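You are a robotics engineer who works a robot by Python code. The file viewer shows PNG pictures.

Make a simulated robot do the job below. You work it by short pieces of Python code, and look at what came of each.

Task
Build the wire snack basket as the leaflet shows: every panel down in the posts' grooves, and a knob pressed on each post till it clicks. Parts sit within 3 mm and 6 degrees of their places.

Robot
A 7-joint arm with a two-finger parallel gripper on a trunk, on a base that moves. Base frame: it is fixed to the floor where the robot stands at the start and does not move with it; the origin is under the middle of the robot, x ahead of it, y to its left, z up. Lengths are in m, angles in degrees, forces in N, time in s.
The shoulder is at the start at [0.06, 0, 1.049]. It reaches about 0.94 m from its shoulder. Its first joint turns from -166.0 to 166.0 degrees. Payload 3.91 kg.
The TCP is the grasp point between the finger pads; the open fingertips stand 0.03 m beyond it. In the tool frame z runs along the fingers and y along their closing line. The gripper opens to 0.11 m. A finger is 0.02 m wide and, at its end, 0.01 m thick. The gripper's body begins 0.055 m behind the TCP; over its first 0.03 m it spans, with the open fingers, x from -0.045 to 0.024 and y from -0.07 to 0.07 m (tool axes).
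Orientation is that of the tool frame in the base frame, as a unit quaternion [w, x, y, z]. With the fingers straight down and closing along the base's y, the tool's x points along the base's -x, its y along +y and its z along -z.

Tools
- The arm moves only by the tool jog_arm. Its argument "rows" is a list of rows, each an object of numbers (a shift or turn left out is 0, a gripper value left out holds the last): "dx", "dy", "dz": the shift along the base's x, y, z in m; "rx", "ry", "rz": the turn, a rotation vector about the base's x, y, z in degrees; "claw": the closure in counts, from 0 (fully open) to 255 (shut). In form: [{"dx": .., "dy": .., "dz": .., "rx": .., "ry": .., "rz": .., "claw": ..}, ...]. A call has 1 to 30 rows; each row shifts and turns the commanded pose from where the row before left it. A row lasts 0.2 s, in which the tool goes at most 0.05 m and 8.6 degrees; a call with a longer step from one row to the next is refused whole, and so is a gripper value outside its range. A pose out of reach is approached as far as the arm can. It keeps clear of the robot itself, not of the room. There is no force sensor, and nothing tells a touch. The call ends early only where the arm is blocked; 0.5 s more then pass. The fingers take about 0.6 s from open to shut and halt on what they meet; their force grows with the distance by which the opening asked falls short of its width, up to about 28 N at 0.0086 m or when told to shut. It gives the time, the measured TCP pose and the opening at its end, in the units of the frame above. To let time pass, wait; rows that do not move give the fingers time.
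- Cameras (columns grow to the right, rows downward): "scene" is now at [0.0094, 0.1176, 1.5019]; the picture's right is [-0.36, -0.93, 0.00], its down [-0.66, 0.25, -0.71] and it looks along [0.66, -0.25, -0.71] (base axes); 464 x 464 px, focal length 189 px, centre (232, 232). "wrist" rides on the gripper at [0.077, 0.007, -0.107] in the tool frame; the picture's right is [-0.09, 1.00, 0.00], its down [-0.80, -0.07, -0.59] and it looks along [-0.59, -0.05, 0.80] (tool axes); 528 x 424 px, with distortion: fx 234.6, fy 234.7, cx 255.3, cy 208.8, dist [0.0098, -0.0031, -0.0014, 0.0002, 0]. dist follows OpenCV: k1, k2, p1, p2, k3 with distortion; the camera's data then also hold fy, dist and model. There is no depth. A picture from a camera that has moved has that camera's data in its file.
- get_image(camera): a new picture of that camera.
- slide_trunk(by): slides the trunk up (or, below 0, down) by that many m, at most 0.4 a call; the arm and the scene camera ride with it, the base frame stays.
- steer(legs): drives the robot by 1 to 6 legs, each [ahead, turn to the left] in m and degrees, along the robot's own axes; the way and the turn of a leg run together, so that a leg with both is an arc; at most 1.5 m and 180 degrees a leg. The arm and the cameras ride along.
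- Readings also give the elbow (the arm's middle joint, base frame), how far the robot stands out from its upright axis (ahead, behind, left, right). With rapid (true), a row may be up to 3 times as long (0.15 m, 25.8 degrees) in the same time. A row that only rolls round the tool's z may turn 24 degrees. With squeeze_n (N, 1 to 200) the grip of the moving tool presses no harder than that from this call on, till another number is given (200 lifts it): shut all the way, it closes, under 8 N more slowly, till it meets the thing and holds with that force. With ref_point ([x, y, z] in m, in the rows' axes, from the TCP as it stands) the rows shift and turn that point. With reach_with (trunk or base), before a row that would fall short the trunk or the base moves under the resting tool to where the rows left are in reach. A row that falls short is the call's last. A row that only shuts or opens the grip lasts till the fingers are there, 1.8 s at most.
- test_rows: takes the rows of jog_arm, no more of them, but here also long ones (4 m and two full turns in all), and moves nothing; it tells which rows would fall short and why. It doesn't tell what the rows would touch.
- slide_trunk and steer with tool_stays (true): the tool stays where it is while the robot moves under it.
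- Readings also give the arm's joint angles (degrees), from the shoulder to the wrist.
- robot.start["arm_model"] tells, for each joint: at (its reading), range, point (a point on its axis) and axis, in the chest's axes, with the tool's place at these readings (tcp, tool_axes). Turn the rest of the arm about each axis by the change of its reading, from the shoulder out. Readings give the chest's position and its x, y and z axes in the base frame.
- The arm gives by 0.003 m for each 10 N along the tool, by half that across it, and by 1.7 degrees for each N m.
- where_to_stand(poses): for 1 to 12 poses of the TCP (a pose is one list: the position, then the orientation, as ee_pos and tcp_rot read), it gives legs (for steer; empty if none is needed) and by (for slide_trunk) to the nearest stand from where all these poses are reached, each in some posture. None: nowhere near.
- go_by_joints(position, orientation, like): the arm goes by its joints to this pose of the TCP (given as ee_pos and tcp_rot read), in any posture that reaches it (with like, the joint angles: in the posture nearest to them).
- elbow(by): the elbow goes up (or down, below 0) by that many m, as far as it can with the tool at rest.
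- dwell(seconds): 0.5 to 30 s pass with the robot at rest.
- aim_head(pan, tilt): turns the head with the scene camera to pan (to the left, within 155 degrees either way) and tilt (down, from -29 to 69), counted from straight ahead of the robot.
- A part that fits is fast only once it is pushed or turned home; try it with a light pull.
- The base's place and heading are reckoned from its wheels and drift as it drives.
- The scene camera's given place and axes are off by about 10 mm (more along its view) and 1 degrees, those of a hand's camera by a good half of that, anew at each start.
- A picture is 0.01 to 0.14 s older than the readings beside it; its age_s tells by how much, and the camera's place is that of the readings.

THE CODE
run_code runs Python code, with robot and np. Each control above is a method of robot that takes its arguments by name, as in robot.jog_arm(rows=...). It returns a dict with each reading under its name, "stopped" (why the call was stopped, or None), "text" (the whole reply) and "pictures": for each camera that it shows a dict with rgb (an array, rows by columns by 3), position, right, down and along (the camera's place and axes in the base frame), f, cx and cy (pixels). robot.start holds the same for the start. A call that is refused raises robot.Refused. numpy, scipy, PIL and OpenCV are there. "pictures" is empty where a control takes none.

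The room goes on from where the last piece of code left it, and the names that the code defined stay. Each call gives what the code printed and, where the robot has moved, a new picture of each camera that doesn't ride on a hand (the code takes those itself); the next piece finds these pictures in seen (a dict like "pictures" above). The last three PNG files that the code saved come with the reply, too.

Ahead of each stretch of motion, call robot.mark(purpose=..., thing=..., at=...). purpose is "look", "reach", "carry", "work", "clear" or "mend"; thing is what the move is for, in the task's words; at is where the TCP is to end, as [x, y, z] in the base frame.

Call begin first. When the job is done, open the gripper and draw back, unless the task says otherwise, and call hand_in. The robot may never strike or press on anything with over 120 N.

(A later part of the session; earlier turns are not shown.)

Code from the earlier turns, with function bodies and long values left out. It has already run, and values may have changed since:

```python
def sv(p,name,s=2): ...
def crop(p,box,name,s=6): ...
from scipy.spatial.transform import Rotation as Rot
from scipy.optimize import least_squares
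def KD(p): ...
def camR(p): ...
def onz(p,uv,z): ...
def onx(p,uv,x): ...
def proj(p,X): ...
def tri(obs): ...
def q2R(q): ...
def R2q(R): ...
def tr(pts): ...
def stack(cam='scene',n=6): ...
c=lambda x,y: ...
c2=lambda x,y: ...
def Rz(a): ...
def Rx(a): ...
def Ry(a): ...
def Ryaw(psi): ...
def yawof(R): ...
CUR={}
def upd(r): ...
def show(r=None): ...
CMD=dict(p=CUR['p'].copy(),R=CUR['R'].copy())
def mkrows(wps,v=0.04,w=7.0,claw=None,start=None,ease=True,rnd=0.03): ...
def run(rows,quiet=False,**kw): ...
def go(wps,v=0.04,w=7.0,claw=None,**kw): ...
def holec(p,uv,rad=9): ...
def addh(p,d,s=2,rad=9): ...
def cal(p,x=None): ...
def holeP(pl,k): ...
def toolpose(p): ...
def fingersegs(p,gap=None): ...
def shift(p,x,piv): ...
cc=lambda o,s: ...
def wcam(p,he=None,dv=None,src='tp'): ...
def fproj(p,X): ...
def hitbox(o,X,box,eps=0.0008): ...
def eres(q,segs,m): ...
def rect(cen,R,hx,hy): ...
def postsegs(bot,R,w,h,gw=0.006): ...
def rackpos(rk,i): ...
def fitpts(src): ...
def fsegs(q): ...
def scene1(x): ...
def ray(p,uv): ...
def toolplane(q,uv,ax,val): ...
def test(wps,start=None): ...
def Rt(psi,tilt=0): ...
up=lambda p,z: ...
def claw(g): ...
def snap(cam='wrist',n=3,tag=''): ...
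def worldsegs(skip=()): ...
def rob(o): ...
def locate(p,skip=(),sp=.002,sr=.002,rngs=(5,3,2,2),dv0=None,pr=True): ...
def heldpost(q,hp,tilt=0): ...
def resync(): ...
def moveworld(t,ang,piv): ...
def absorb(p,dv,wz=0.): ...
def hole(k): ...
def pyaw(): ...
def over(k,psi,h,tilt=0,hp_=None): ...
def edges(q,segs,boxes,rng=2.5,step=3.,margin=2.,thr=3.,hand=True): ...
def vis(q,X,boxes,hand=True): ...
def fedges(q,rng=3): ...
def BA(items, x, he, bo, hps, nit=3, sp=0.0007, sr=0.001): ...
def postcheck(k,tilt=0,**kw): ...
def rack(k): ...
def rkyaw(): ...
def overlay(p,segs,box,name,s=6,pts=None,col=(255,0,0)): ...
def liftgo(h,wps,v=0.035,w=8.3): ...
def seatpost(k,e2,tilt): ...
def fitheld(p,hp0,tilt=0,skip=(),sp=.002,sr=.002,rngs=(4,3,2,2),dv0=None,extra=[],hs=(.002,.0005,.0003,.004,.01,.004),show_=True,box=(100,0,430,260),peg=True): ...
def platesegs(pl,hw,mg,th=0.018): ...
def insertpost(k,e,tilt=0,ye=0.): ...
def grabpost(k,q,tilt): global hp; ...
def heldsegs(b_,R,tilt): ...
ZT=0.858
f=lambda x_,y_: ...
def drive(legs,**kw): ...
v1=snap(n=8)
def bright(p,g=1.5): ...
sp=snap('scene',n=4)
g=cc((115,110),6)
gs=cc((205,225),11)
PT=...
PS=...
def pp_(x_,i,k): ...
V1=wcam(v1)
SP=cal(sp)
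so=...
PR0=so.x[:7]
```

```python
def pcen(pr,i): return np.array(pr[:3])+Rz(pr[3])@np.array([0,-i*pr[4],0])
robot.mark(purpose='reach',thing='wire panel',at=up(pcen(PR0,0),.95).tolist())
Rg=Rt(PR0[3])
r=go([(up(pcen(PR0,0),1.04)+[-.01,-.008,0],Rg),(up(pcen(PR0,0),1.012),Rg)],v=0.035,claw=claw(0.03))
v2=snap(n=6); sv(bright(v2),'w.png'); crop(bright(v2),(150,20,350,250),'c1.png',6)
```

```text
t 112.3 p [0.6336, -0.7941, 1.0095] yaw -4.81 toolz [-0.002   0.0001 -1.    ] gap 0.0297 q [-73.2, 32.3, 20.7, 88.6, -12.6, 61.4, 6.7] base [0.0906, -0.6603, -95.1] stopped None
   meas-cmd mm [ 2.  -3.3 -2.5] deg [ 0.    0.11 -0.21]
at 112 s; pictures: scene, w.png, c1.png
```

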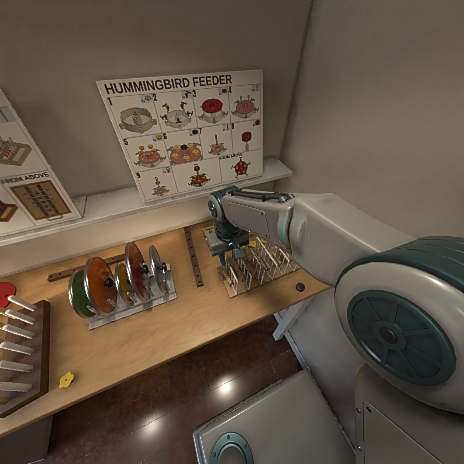

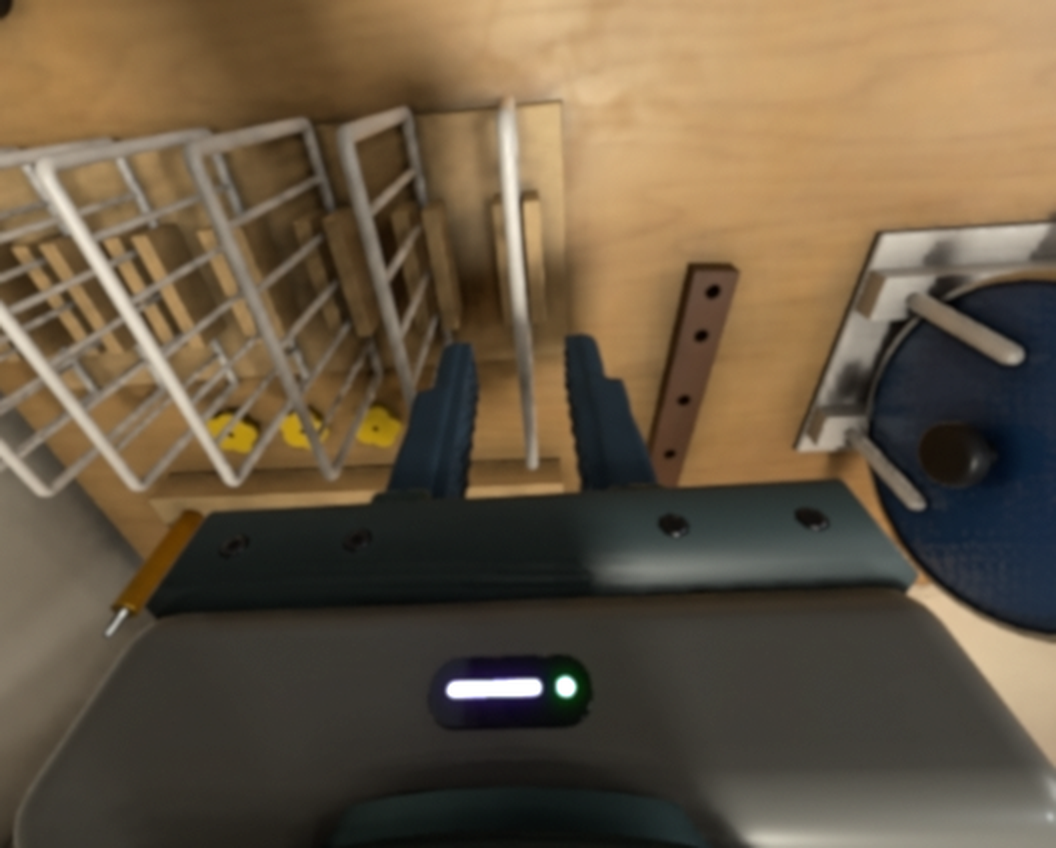

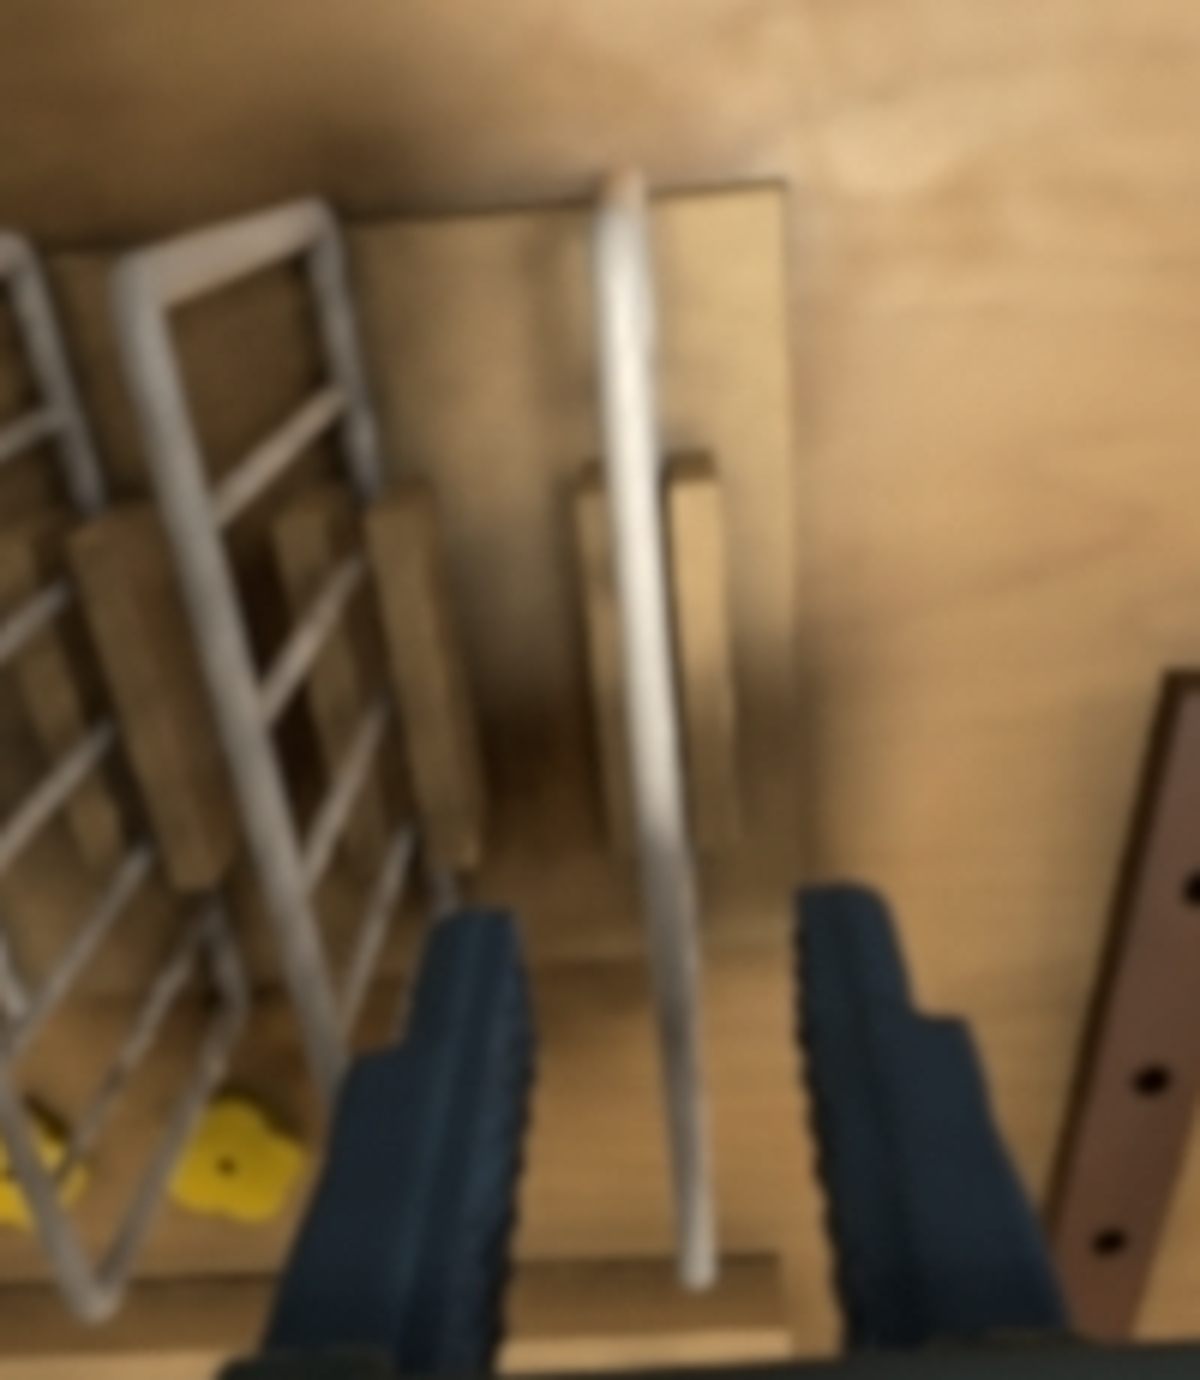

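```python
PD=np.array([.1336,.0933,.002])  # wire-centre width, height, wire radius
def pwires(cen,R,pd):
    """cen: middle of the top rail; R: x along the panel, z up"""
    W,Hh,r_=pd; L=lambda a,b:cen+R@np.array([a,0,b])
    return [(L(-W/2,0),L(W/2,0)),(L(-W/2,0),L(-W/2,-Hh)),(L(W/2,0),L(W/2,-Hh)),(L(-W/2,-Hh),L(W/2,-Hh))]
def sil(o,wires,r_,trim=.003):
    S=[]
    for A,B in wires:
        a_=(B-A)/np.linalg.norm(B-A); n=np.cross(a_,A-o); n/=np.linalg.norm(n)
        S+=[(A+a_*trim+n*r_,B-a_*trim+n*r_),(A+a_*trim-n*r_,B-a_*trim-n*r_)]
    return S
def wboxes(wires,R,r_):
    B=[]
    for A,Bq in wires:
        h=np.abs(R.T@(Bq-A))/2+r_; B.append(((A+Bq)/2,R,h))
    return B
def panelpose(y): return y[:3],Rz(y[3])@Rx(y[4])
def rackmodel(q,Y,pd,ids):
    S=[];B=[]
    for i in ids:
        cen,R=panelpose(Y[i]); w_=pwires(cen,R,pd); S+=sil(q['position'],w_,pd[2]); B+=wboxes(w_,R,pd[2])
        B.append((cen+R@np.array([0,0,-pd[1]+.008]),R,(.036,.012,.014)))
    return S,B
Y=np.array([np.r_[pcen(PR0,i)+[0,0,PR0[6]],PR0[3],0] for i in range(7)]);Y0=Y.copy()
VP=[v1,v2];dv=np.zeros((2,6));pd=PD.copy()
for it,rng in enumerate((4,3,2,1.5,1.5)):
    M=[]
    for k,p in enumerate(VP):
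        q=wcam(p,dv=dv[k]);S,B=rackmodel(q,Y,pd,range(7));M.append(edges(q,S,B,rng=min(rng,2.2),step=5))
    def f(y):
        Y=y[:35].reshape(7,5);pd=y[35:38];dv=y[38:].reshape(2,6);o=[]
        for k,p in enumerate(VP):
            q=wcam(p,dv=dv[k]);o.append(eres(q,rackmodel(q,Y,pd,range(7))[0],M[k])/.6)
        return np.r_[rob(np.concatenate(o)),(dv/np.array([.001]*3+[.001]*3)).ravel(),(Y[:,2]-Y[:,2].mean())/.0001,(Y[:,3]-Y[:,3].mean())/.5,Y[:,4]/1.,(Y[:,:2]-Y0[:,:2]).ravel()/.004]
    so=least_squares(f,np.r_[Y.ravel(),pd,dv.ravel()],x_scale=np.r_[np.tile([.01,.01,.01,1,1],7),[.01]*15],max_nfev=6);y=so.x
    Y=y[:35].reshape(7,5);pd=y[35:38];dv=y[38:].reshape(2,6);print(so.cost,len(so.fun))
print(Y,pd,dv*1000)
q=wcam(v2,dv=dv[1]);overlay(bright(q),rackmodel(q,Y,pd,range(7))[0],(0,30,330,260),'c1.png',5,pts=M[1][2])
q1=wcam(v1,dv=dv[0]);overlay(bright(q1),rackmodel(q1,Y,pd,range(7))[0],(115,110,365,260),'c2.png',6,pts=M[0][2])
print(q['T'])
```

```text
142.67299286638098 566
180.90507688509882 715
196.51381657921132 760
154.59038257756825 764
156.999184696947 773
[[ 0.6326 -0.7916  0.9588 -4.3937  0.1416]
 [ 0.6287 -0.8366  0.9588 -4.4911 -1.2267]
 [ 0.6244 -0.885   0.9587 -4.7731 -0.5533]
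 [ 0.6205 -0.9331  0.9588 -4.8269 -0.0683]
 [ 0.6167 -0.9805  0.9588 -5.1038  0.1465]
 [ 0.6121 -1.0275  0.9588 -5.1739  0.6674]
 [ 0.6094 -1.0751  0.9588 -4.7617  0.6153]] [0.1357 0.0909 0.0018] [[-0.9361 -0.535  -2.0624 -0.9654  0.3404  0.5429]
 [ 0.7493  0.7546  2.0634  1.009  -0.5506 -0.5363]]
[ 0.6343 -0.7933  1.0116]
at 112 s; pictures: c1.png, c2.png
```

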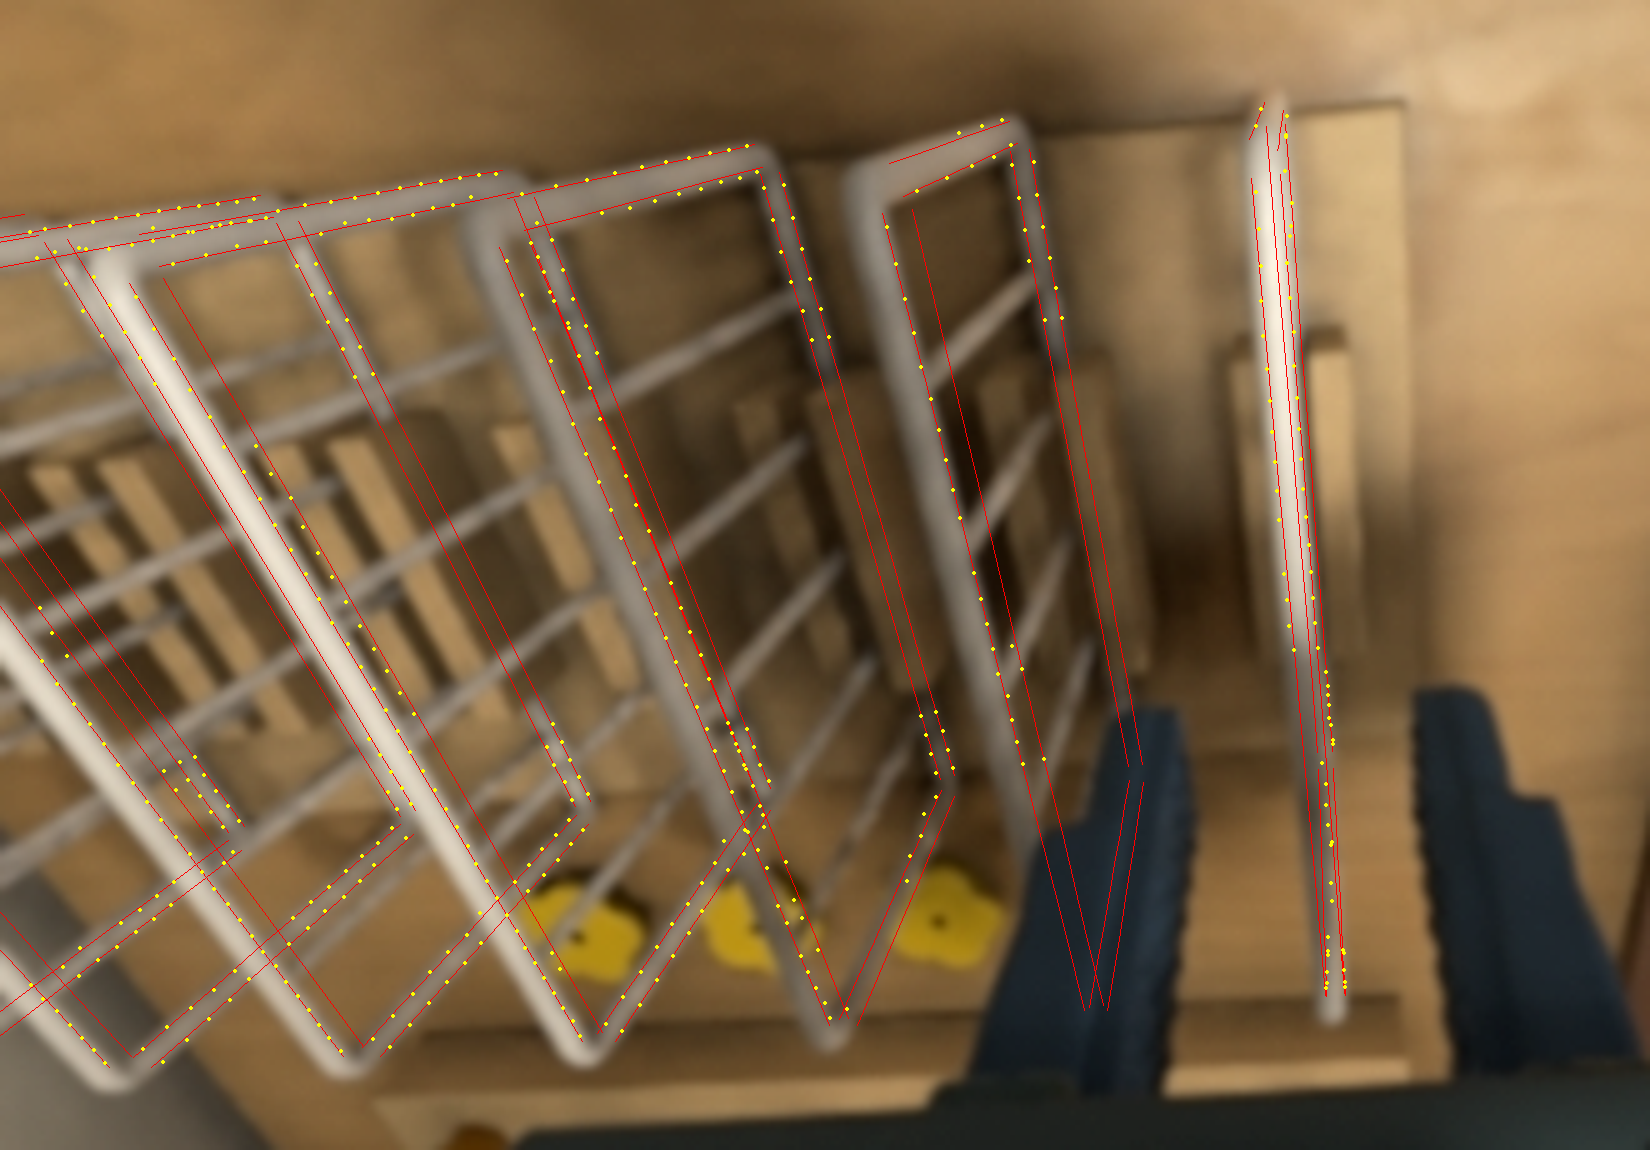

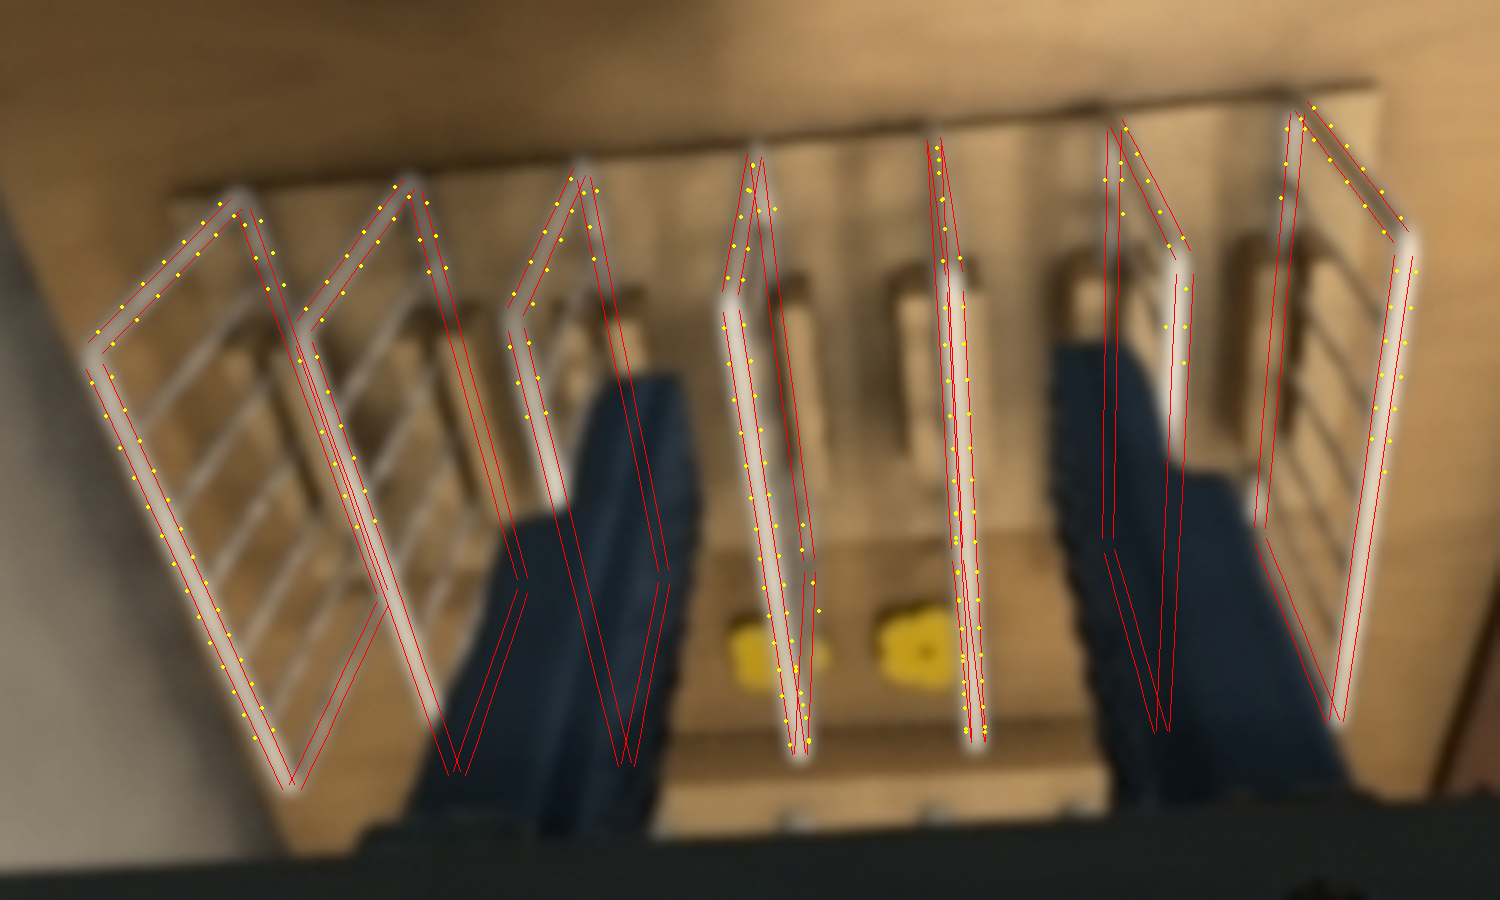

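```python
g=cc((0,30),5)
PT2=[(1,'nt',g(868,185)),(1,'nb',g(1013,133)),(2,'nt',g(487,220)),(2,'nb',g(762,158)),(2,'ft',g(830,1035)),(2,'fb',g(945,780)),(3,'nt',g(112,262)),(3,'nb',g(512,185)),(3,'ft',g(582,1050)),(3,'fb',g(582,808)),(4,'ft',g(342,1062)),(4,'fb',g(412,822)),(5,'ft',g(112,1075)),(0,'ft',g(1332,1010)),(0,'nb',g(1272,105))]
so=least_squares(lambda x_:np.r_[np.concatenate([fproj(wcam(v1,dv=x_[7:13]),pp_(x_,i,k))[0]-u for i,k,u in PT])*2,np.concatenate([fproj(wcam(v2,dv=x_[13:19]),pp_(x_,i,k))[0]-u for i,k,u in PT2])*2,x_[7:]/.001],np.r_[PR0,np.zeros(12)],x_scale=.01)
print(so.x,(so.fun/2).round(1)); PR0=so.x[:7]; dv=so.x[7:].reshape(2,6)
Y=np.array([np.r_[pcen(PR0,i)+[0,0,PR0[6]],PR0[3],0] for i in range(7)]);Y0=Y.copy();pd=np.r_[PR0[5:7],.0021]
for it,rng in enumerate((1.5,1.5,1.5)):
    M=[]
    for k,p in enumerate(VP):
        q=wcam(p,dv=dv[k]);S,B=rackmodel(q,Y,pd,range(7));M.append(edges(q,S,B,rng=rng,step=5))
    def f(y):
        Y=y[:35].reshape(7,5);pd=y[35:38];dv=y[38:].reshape(2,6);o=[]
        for k,p in enumerate(VP):
            q=wcam(p,dv=dv[k]);o.append(eres(q,rackmodel(q,Y,pd,range(7))[0],M[k])/.6)
        return np.r_[rob(np.concatenate(o)),(dv/np.array([.001]*3+[.001]*3)).ravel(),(Y[:,2]-Y[:,2].mean())/.0001,(Y[:,3]-Y[:,3].mean())/.5,Y[:,4]/1.,(Y[:,:2]-Y0[:,:2]).ravel()/.004]
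    so=least_squares(f,np.r_[Y.ravel(),pd,dv.ravel()],x_scale=np.r_[np.tile([.01,.01,.01,1,1],7),[.01]*15],max_nfev=6);y=so.x
    Y=y[:35].reshape(7,5);pd=y[35:38];dv=y[38:].reshape(2,6);print(so.cost,len(so.fun))
print(Y,pd,dv*1000)
q=wcam(v2,dv=dv[1]);overlay(bright(q),rackmodel(q,Y,pd,range(7))[0],(0,30,330,260),'c1.png',5,pts=M[1][2]);print(q['T'])
```

```text
[ 0.6302 -0.792   0.8837 -5.6593  0.047   0.1297  0.0777  0.     -0.0004 -0.0003  0.0009 -0.0009 -0.0047 -0.      0.0004  0.0003  0.0071 -0.0014  0.0046] [-3.3  1.4 -0.2 -3.  -1.1 -2.9 -2.3  1.6  0.2 -2.2 -1.3  2.3  0.6 -1.5 -0.4  2.2  0.5 -0.8 -0.6 -2.4  1.3  3.1  0.7  0.2 -0.4 -2.1  3.1  2.7  0.3  0.7  3.
  2.6 -0.   0.2 -0.8 -1.3  1.5  1.5 -2.2  1.7 -0.3  0.2 -6.   0.8 -3.1 -1.4 -5.1  5.  -1.5 -2.8 -9.3 -0.7 -3.2 -2.1 28.7  1.5 -4.3 -2.2 24.4  0.7 -6.7 -2.6
 -1.8 -1.2  1.1  3.   0.  -0.2 -0.1  0.4 -0.4 -2.3 -0.   0.2  0.1  3.5 -0.7  2.3]
96.70300606327359 577
112.53809512986291 651
114.41903106681926 667
[[ 0.6281 -0.7923  0.9639 -5.4605 -0.2562]
 [ 0.6247 -0.8387  0.9639 -4.9323 -0.2453]
 [ 0.6206 -0.8852  0.9639 -5.1495  1.3219]
 [ 0.6167 -0.9322  0.964  -4.8052  0.3774]
 [ 0.6107 -0.9785  0.9639 -4.831   0.8575]
 [ 0.6073 -1.0252  0.9639 -4.7098  0.4284]
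 [ 0.5984 -1.0716  0.9639 -5.1556  0.4424]] [0.1271 0.0761 0.0019] [[-0.8439 -0.5269 -0.7918 -0.214   0.2023 -0.3734]
 [ 1.3195  0.3799  0.7929  0.085  -0.0223  0.4721]]
[ 0.6349 -0.7937  1.0103]
at 112 s; pictures: c1.png
```

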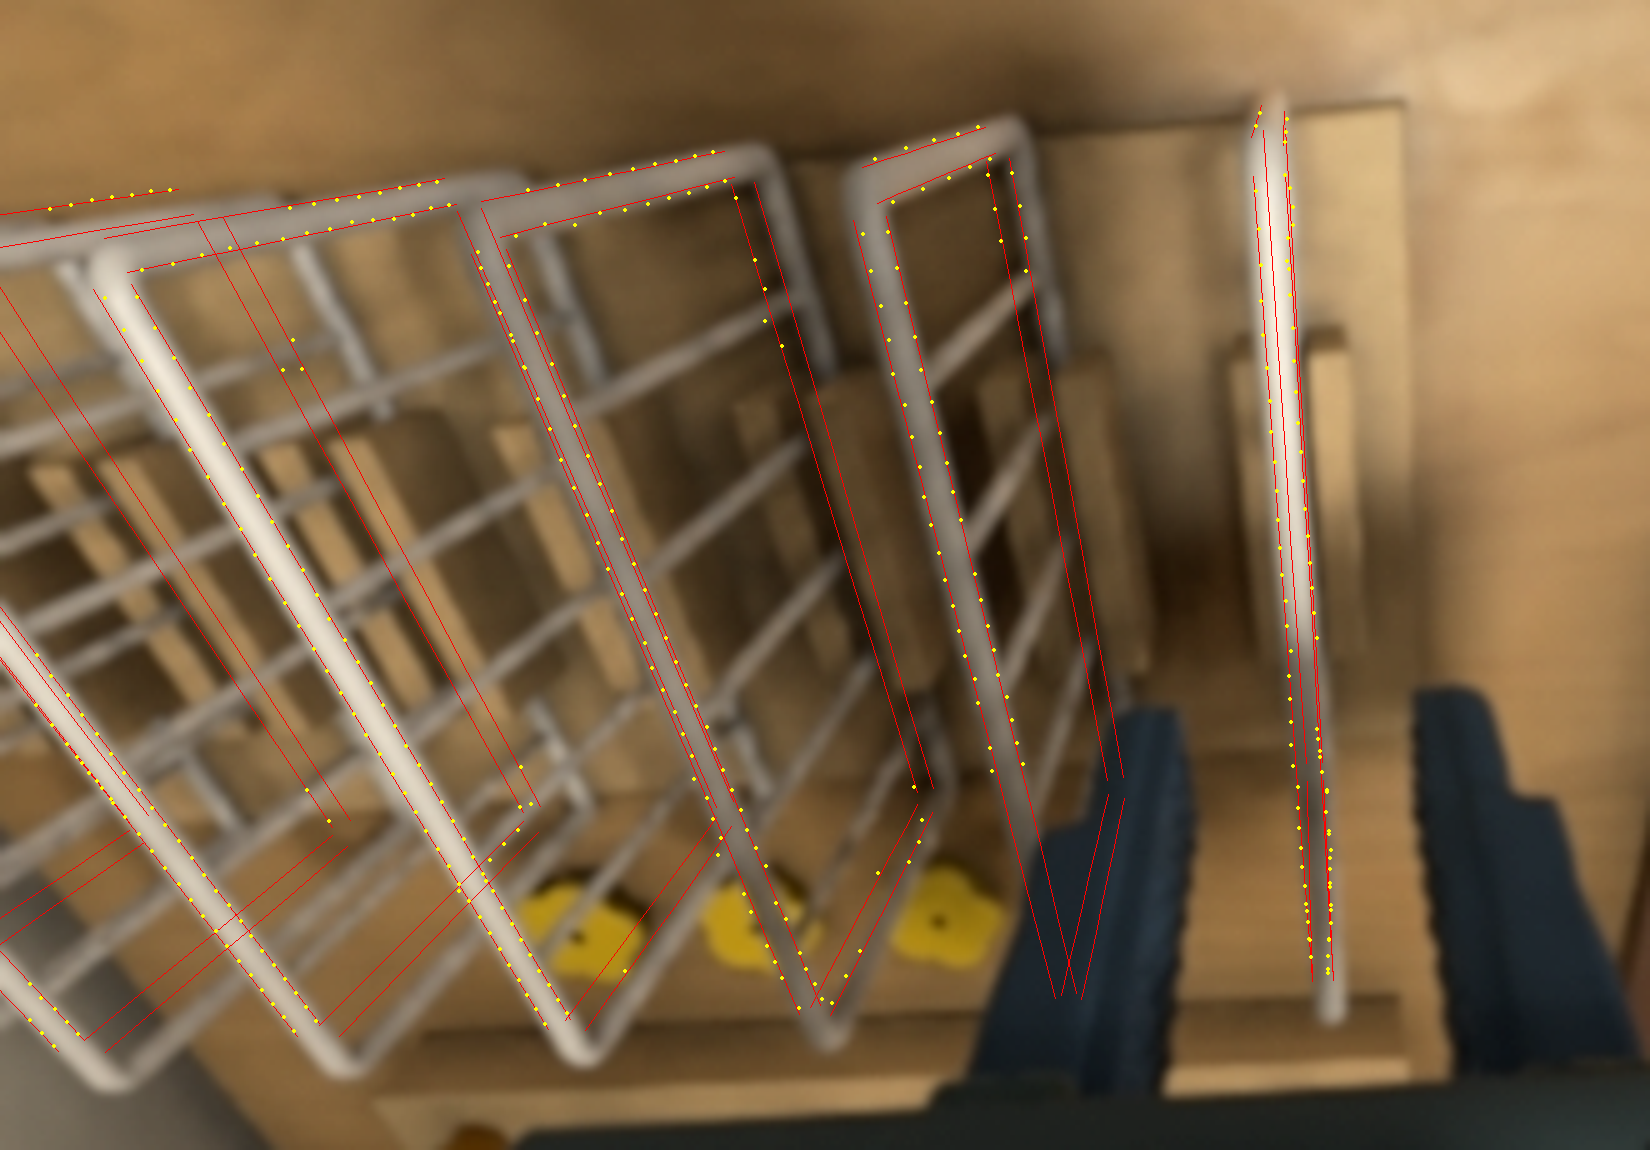

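```python
PT2=[(1,'nt',g(868,185)),(1,'nb',g(1013,133)),(2,'nt',g(487,220)),(2,'nb',g(762,158)),(2,'ft',g(830,1035)),(2,'fb',g(945,780)),(3,'nt',g(112,262)),(3,'nb',g(512,185)),(3,'ft',g(582,1050)),(4,'fb',g(582,808)),(4,'ft',g(342,1062)),(5,'ft',g(112,1075)),(0,'ft',g(1332,1010)),(0,'nb',g(1272,105))]
so=least_squares(lambda x_:np.r_[np.concatenate([fproj(wcam(v1,dv=x_[7:13]),pp_(x_,i,k))[0]-u for i,k,u in PT])*2,np.concatenate([fproj(wcam(v2,dv=x_[13:19]),pp_(x_,i,k))[0]-u for i,k,u in PT2])*2,x_[7:]/.001],np.r_[PR0,np.zeros(12)],x_scale=.01)
print(so.x,(so.fun/2).round(1)); PR0=so.x[:7]; dv=so.x[7:].reshape(2,6)
Y=np.array([np.r_[pcen(PR0,i)+[0,0,PR0[6]],PR0[3],0] for i in range(7)]);Y0=Y.copy();pd=np.r_[PR0[5:7],.0021]
for it,rng in enumerate((1.5,1.5,1.5)):
    M=[]
    for k,p in enumerate(VP):
        q=wcam(p,dv=dv[k]);S,B=rackmodel(q,Y,pd,range(7));M.append(edges(q,S,B,rng=rng,step=5))
    def f(y):
        Y=y[:35].reshape(7,5);pd=y[35:38];dv=y[38:].reshape(2,6);o=[]
        for k,p in enumerate(VP):
            q=wcam(p,dv=dv[k]);o.append(eres(q,rackmodel(q,Y,pd,range(7))[0],M[k])/.6)
        return np.r_[rob(np.concatenate(o)),(dv/np.array([.001]*3+[.001]*3)).ravel(),(Y[:,2]-Y[:,2].mean())/.0001,(Y[:,3]-Y[:,3].mean())/.5,Y[:,4]/1.,(Y[:,:2]-Y0[:,:2]).ravel()/.002]
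    so=least_squares(f,np.r_[Y.ravel(),pd,dv.ravel()],x_scale=np.r_[np.tile([.01,.01,.01,1,1],7),[.01]*15],max_nfev=6);y=so.x
    Y=y[:35].reshape(7,5);pd=y[35:38];dv=y[38:].reshape(2,6);print(so.cost,len(so.fun))
print(Y,pd,dv*1000)
q=wcam(v2,dv=dv[1]);overlay(bright(q),rackmodel(q,Y,pd,range(7))[0],(0,30,330,260),'c1.png',5,pts=M[1][2]);print(q['T'])
```

```text
[ 0.63   -0.7919  0.8694 -4.7434  0.047   0.1321  0.0921 -0.0002 -0.0006 -0.0006  0.0005  0.0004 -0.0007  0.0002  0.0006  0.0006  0.0006  0.0006  0.0006] [-0.1 -0.  -0.2 -0.8  0.1 -0.4 -0.2 -0.1 -0.1 -0.3 -0.2  0.3  0.1 -0.  -0.3 -0.  -0.1  0.2  0.1 -0.5  0.4  0.5  0.   0.9  0.1 -0.4  1.3 -0.1 -0.3  0.9  0.3
 -0.6 -0.4  0.  -0.3 -0.1 -0.3  0.4  0.4 -0.2 -1.   0.8 -0.1 -0.1 -0.3  0.1  0.1  0.4 -0.2 -0.5  0.4 -0.6  0.5 -0.1  0.  -0.2  0.8  0.2  0.1  0.2 -0.  -0.7
  0.5  0.1 -0.1 -0.3 -0.3  0.2  0.2 -0.3  0.1  0.3  0.3  0.3  0.3  0.3]
89.6118914918556 597
127.62634802827527 796
130.89068971341328 826
[[ 0.6307 -0.7928  0.9644 -5.3848  0.1068]
 [ 0.6269 -0.8389  0.9644 -4.7453  0.0163]
 [ 0.6232 -0.8855  0.9644 -4.7809 -0.009 ]
 [ 0.6193 -0.9324  0.9645 -4.7817  0.0254]
 [ 0.6157 -0.979   0.9644 -4.7134 -0.1125]
 [ 0.6101 -1.0252  0.9644 -4.7628  0.1636]
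 [ 0.6059 -1.0719  0.9644 -5.0472 -0.0277]] [0.1338 0.0948 0.0018] [[-1.2282 -0.5439 -0.9398 -0.1372  0.325  -0.4037]
 [ 0.3947  0.1817  0.941  -0.2721  0.3661  0.4314]]
[ 0.634  -0.7939  1.0104]
at 112 s; pictures: c1.png
```

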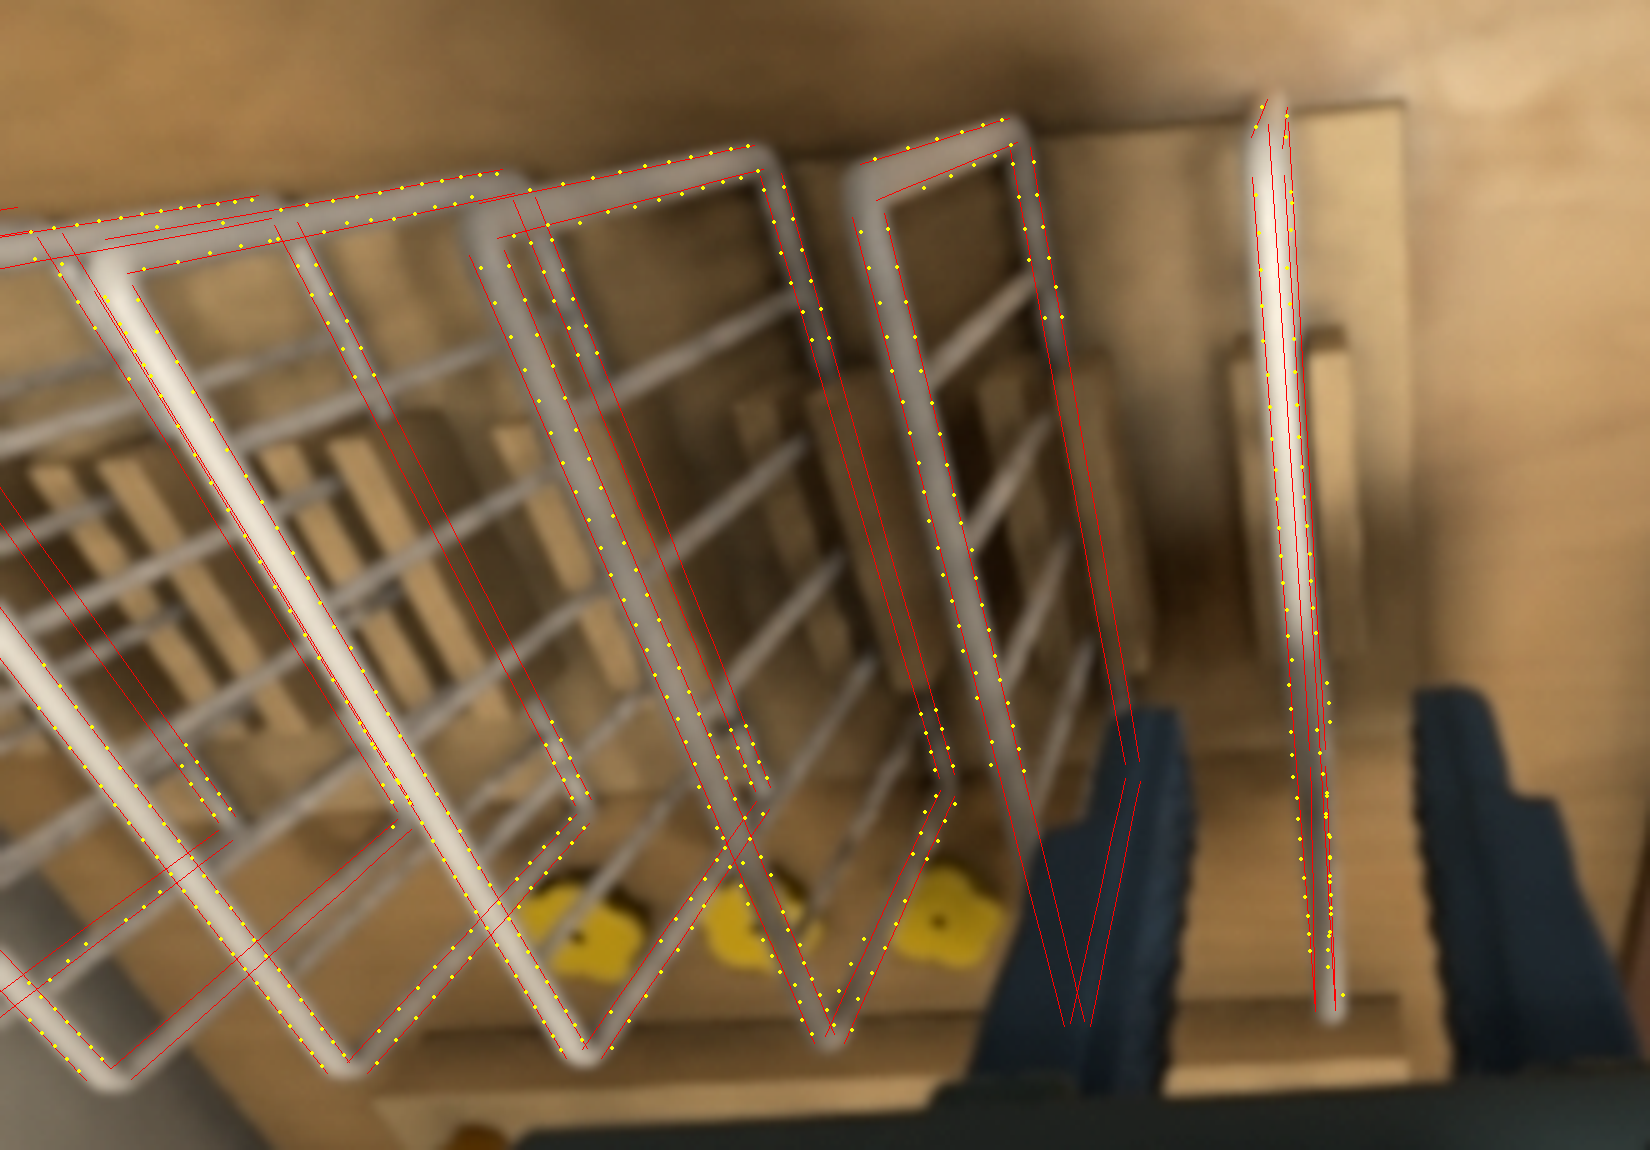

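```python
PD=np.array([.1338,.0950,.002])
PRK=dict(o=np.array([.6307,-.7922,.9644]),yaw=-4.77,pitch=.04685,left=list(range(7)))
def pc(i): return PRK['o']+Rz(PRK['yaw'])@np.array([0,-i*PRK['pitch'],0])
GD=0.010
d=pc(0)-[0,0,GD]-q['T']; print(d)
r=go([(CMD['p']+d*[1,1,.25],CMD['R']),(CMD['p']+d,CMD['R'])],v=0.018)
v3=snap(n=4)
r=run([dict(claw=255)])
v4=snap(n=4)
im=np.concatenate([bright(v3)['rgb'][0:260,190:330],bright(v4)['rgb'][0:260,190:330]],1); crop(im,(0,0,280,260),'c1.png',5)
```

```text
[-0.0033  0.0017 -0.056 ]
t 113.8 p [0.6308, -0.7916, 0.954] yaw -4.70 toolz [ 0.  0. -1.] gap 0.0297 q [-73.9, 35.7, 19.8, 92.9, -14.3, 53.9, 8.2] base [0.0906, -0.6603, -95.1] stopped None
   meas-cmd mm [ 2.5 -2.5 -2. ] deg [ 0.  -0.  -0.1]
t 114.3 p [0.6316, -0.7923, 0.9534] yaw -4.70 toolz [-0.002   0.0001 -1.    ] gap 0.0042 q [-73.9, 35.7, 19.8, 92.8, -14.2, 54.0, 8.2] base [0.0906, -0.6603, -95.1] stopped None
   meas-cmd mm [ 3.3 -3.2 -2.6] deg [ 0.    0.11 -0.1 ]
at 114 s; pictures: scene, c1.png
```

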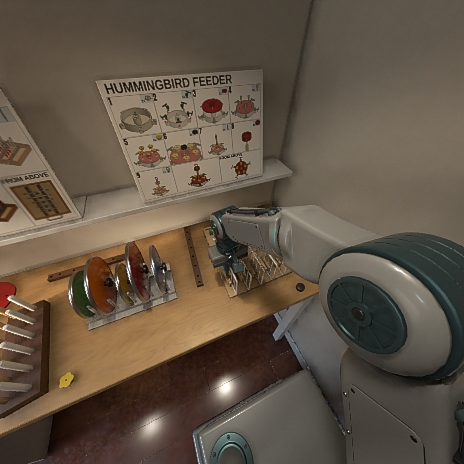

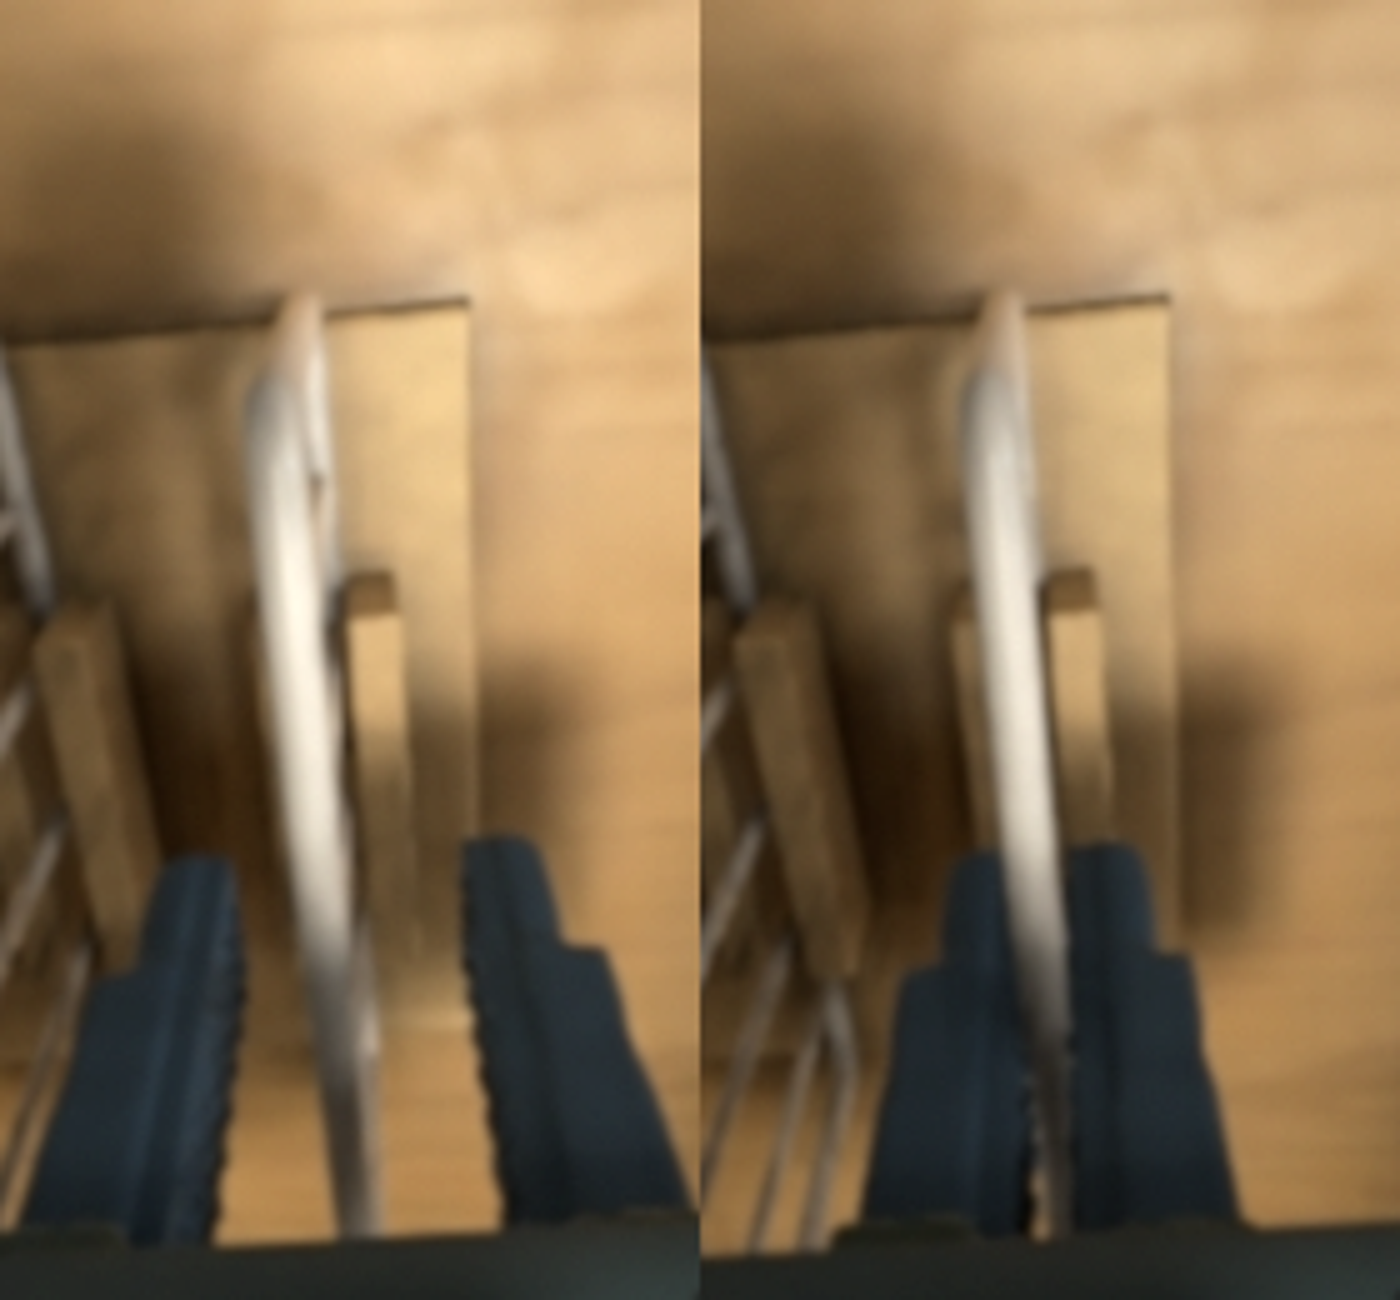

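```python
CMD['p']=CMD['p']+[.0028,-.0028,-.002]
def lane():
    b_=CUR['r']['robot x, y, heading']; a_=np.radians(b_[2]); return np.array([b_[0],b_[1],0]),np.array([np.cos(a_),np.sin(a_),0]),np.array([-np.sin(a_),np.cos(a_),0])
def tolane(p):
    o,f_,l_=lane(); return np.array([(p-o)@f_,(p-o)@l_,p[2]])
def fromlane(a_,l,z):
    o,f_,l_=lane(); return o+f_*a_+l_*l+[0,0,z]
robot.mark(purpose='carry',thing='wire panel',at=((hole('NL')+hole('FL'))/2+[0,0,.087]).tolist())
a0,l0,_=tolane(CMD['p']);print(a0,l0)
r=liftgo(.035,[(fromlane(a0,l0-.015,1.07),CMD['R']),(fromlane(a0,.48,1.15),CMD['R'])])
PRK['left'].remove(0)
v5=snap(n=4); sv(bright(v5),'w.png'); crop(bright(v5),(190,0,330,260),'c1.png',5)
sp=snap('scene'); crop(bright(sp),(180,170,330,320),'c2.png',7)
```

```text
0.08301834478578239 0.550065477076713
t 116.9 p [0.5592, -0.7866, 1.1508] yaw -4.81 toolz [ 0.0019 -0.0021 -1.    ] gap 0.0042 q [-68.0, 14.8, 24.0, 90.8, -6.2, 75.6, 2.4] base [0.0906, -0.6603, -95.1] stopped None
   meas-cmd mm [-2.1 -0.9  0.8] deg [-0.12 -0.11 -0.21]
at 117 s; pictures: scene, w.png, c1.png, c2.png
```

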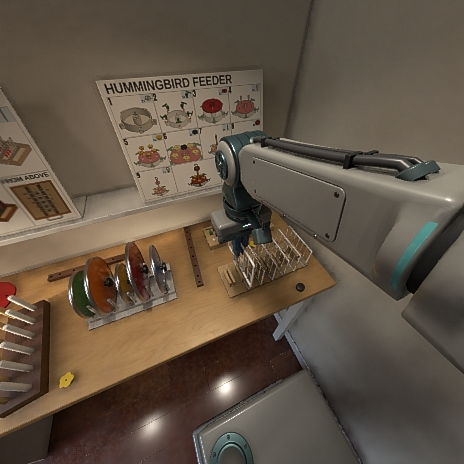

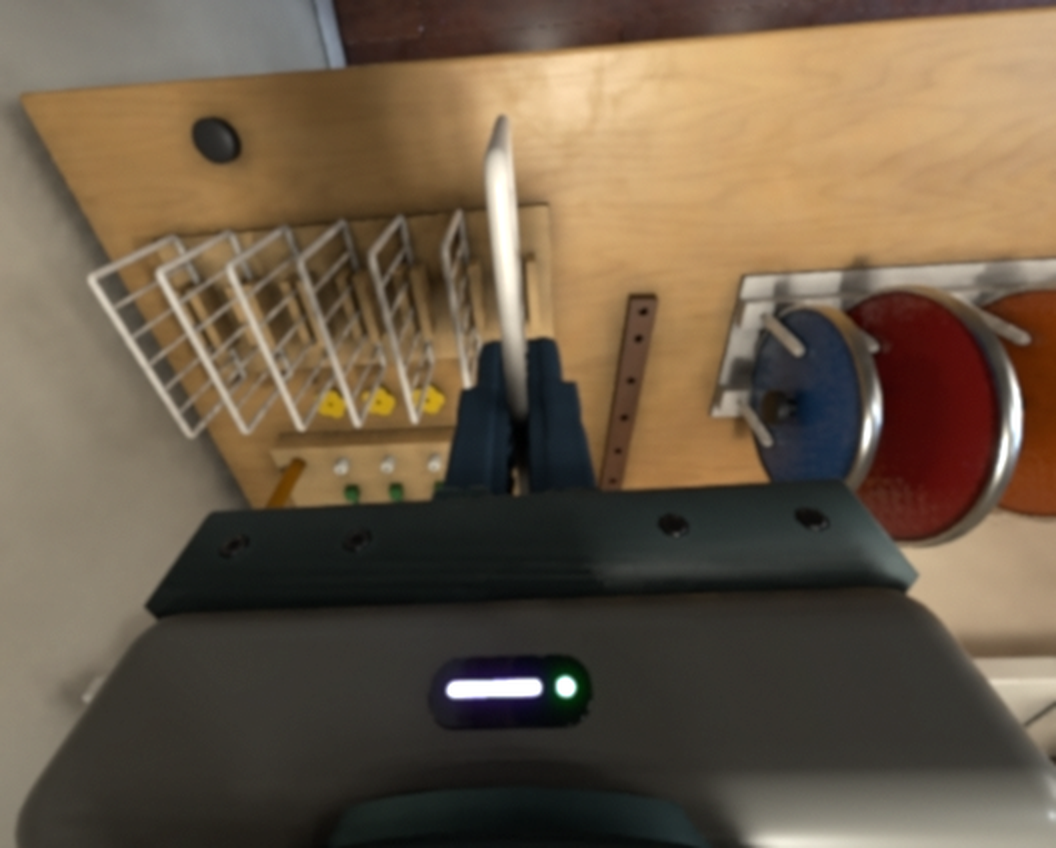

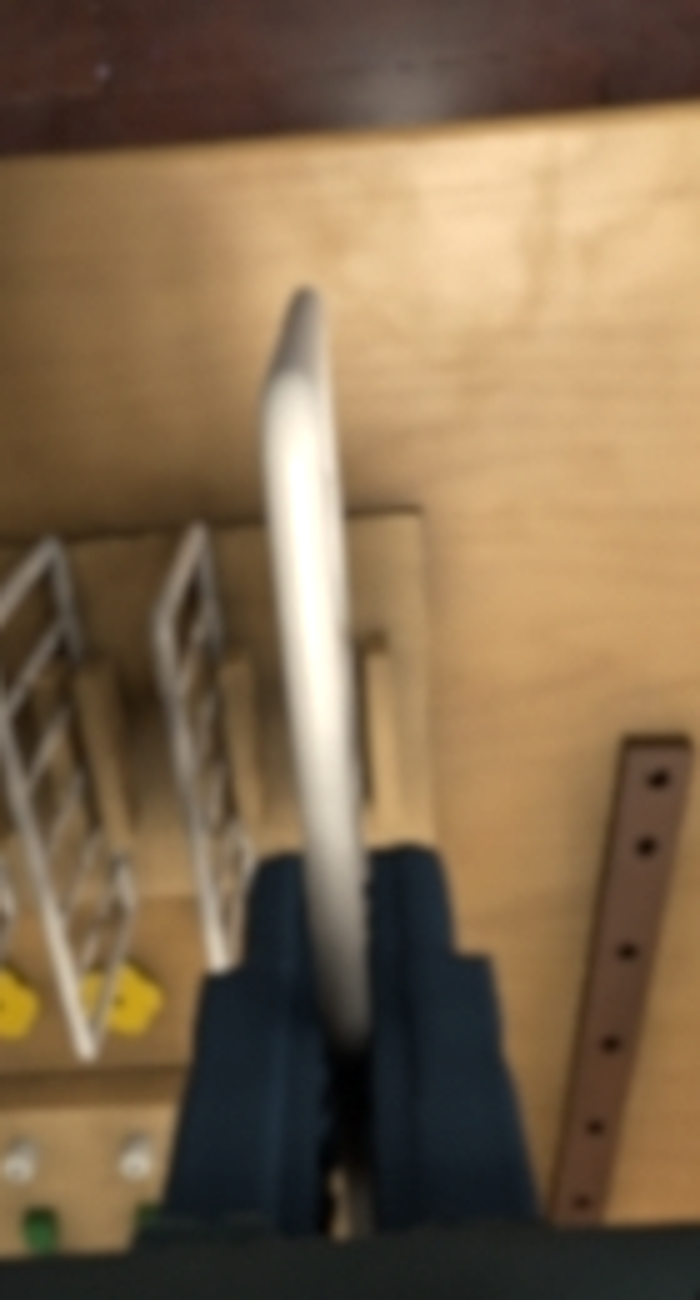

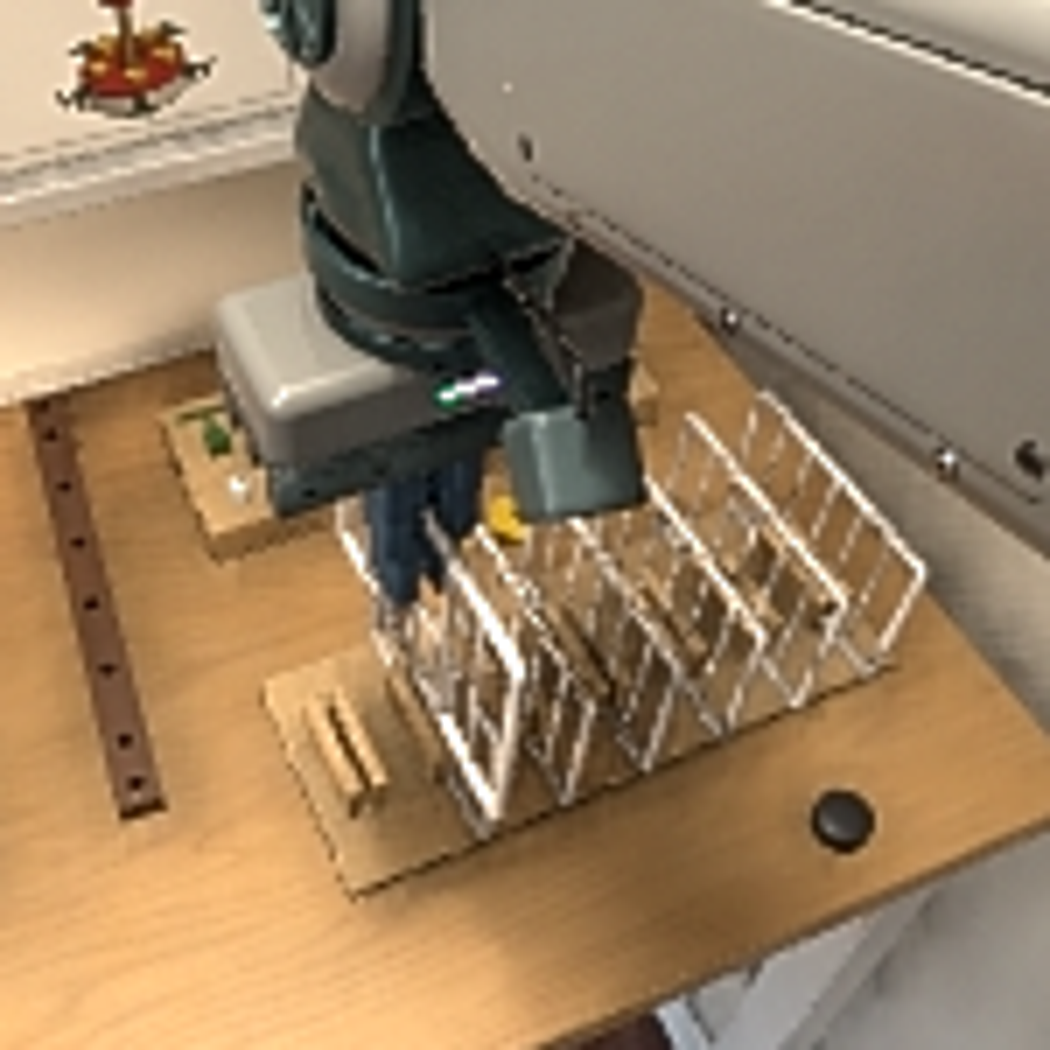

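```python
def slot(a_,b_): return (hole(a_)+hole(b_))/2
d=tolane(slot('NL','FL'))[0]-tolane(CMD['p'])[0]; print(d)
ODO=[('fwd',1.22,CUR['r']['robot x, y, heading'])]
r=drive([[float(d),0]])
v6=snap(n=4); q=wcam(v6); overlay(q,worldsegs()[0],(0,0,528,300),'c1.png',3)
```

```text
-1.275614371463962
t 123.4 p [0.6599, 0.4624, 1.1522] yaw -5.96 toolz [ 0.0019 -0.0021 -1.    ] gap 0.0042 q [-68.0, 14.9, 24.0, 90.8, -6.3, 75.6, 2.4] base [0.195, 0.5979, -96.5] stopped None
   meas-cmd mm [-2.6  1.3  2.2] deg [-0.12 -0.11  0.05]
at 123 s; pictures: scene, c1.png
```

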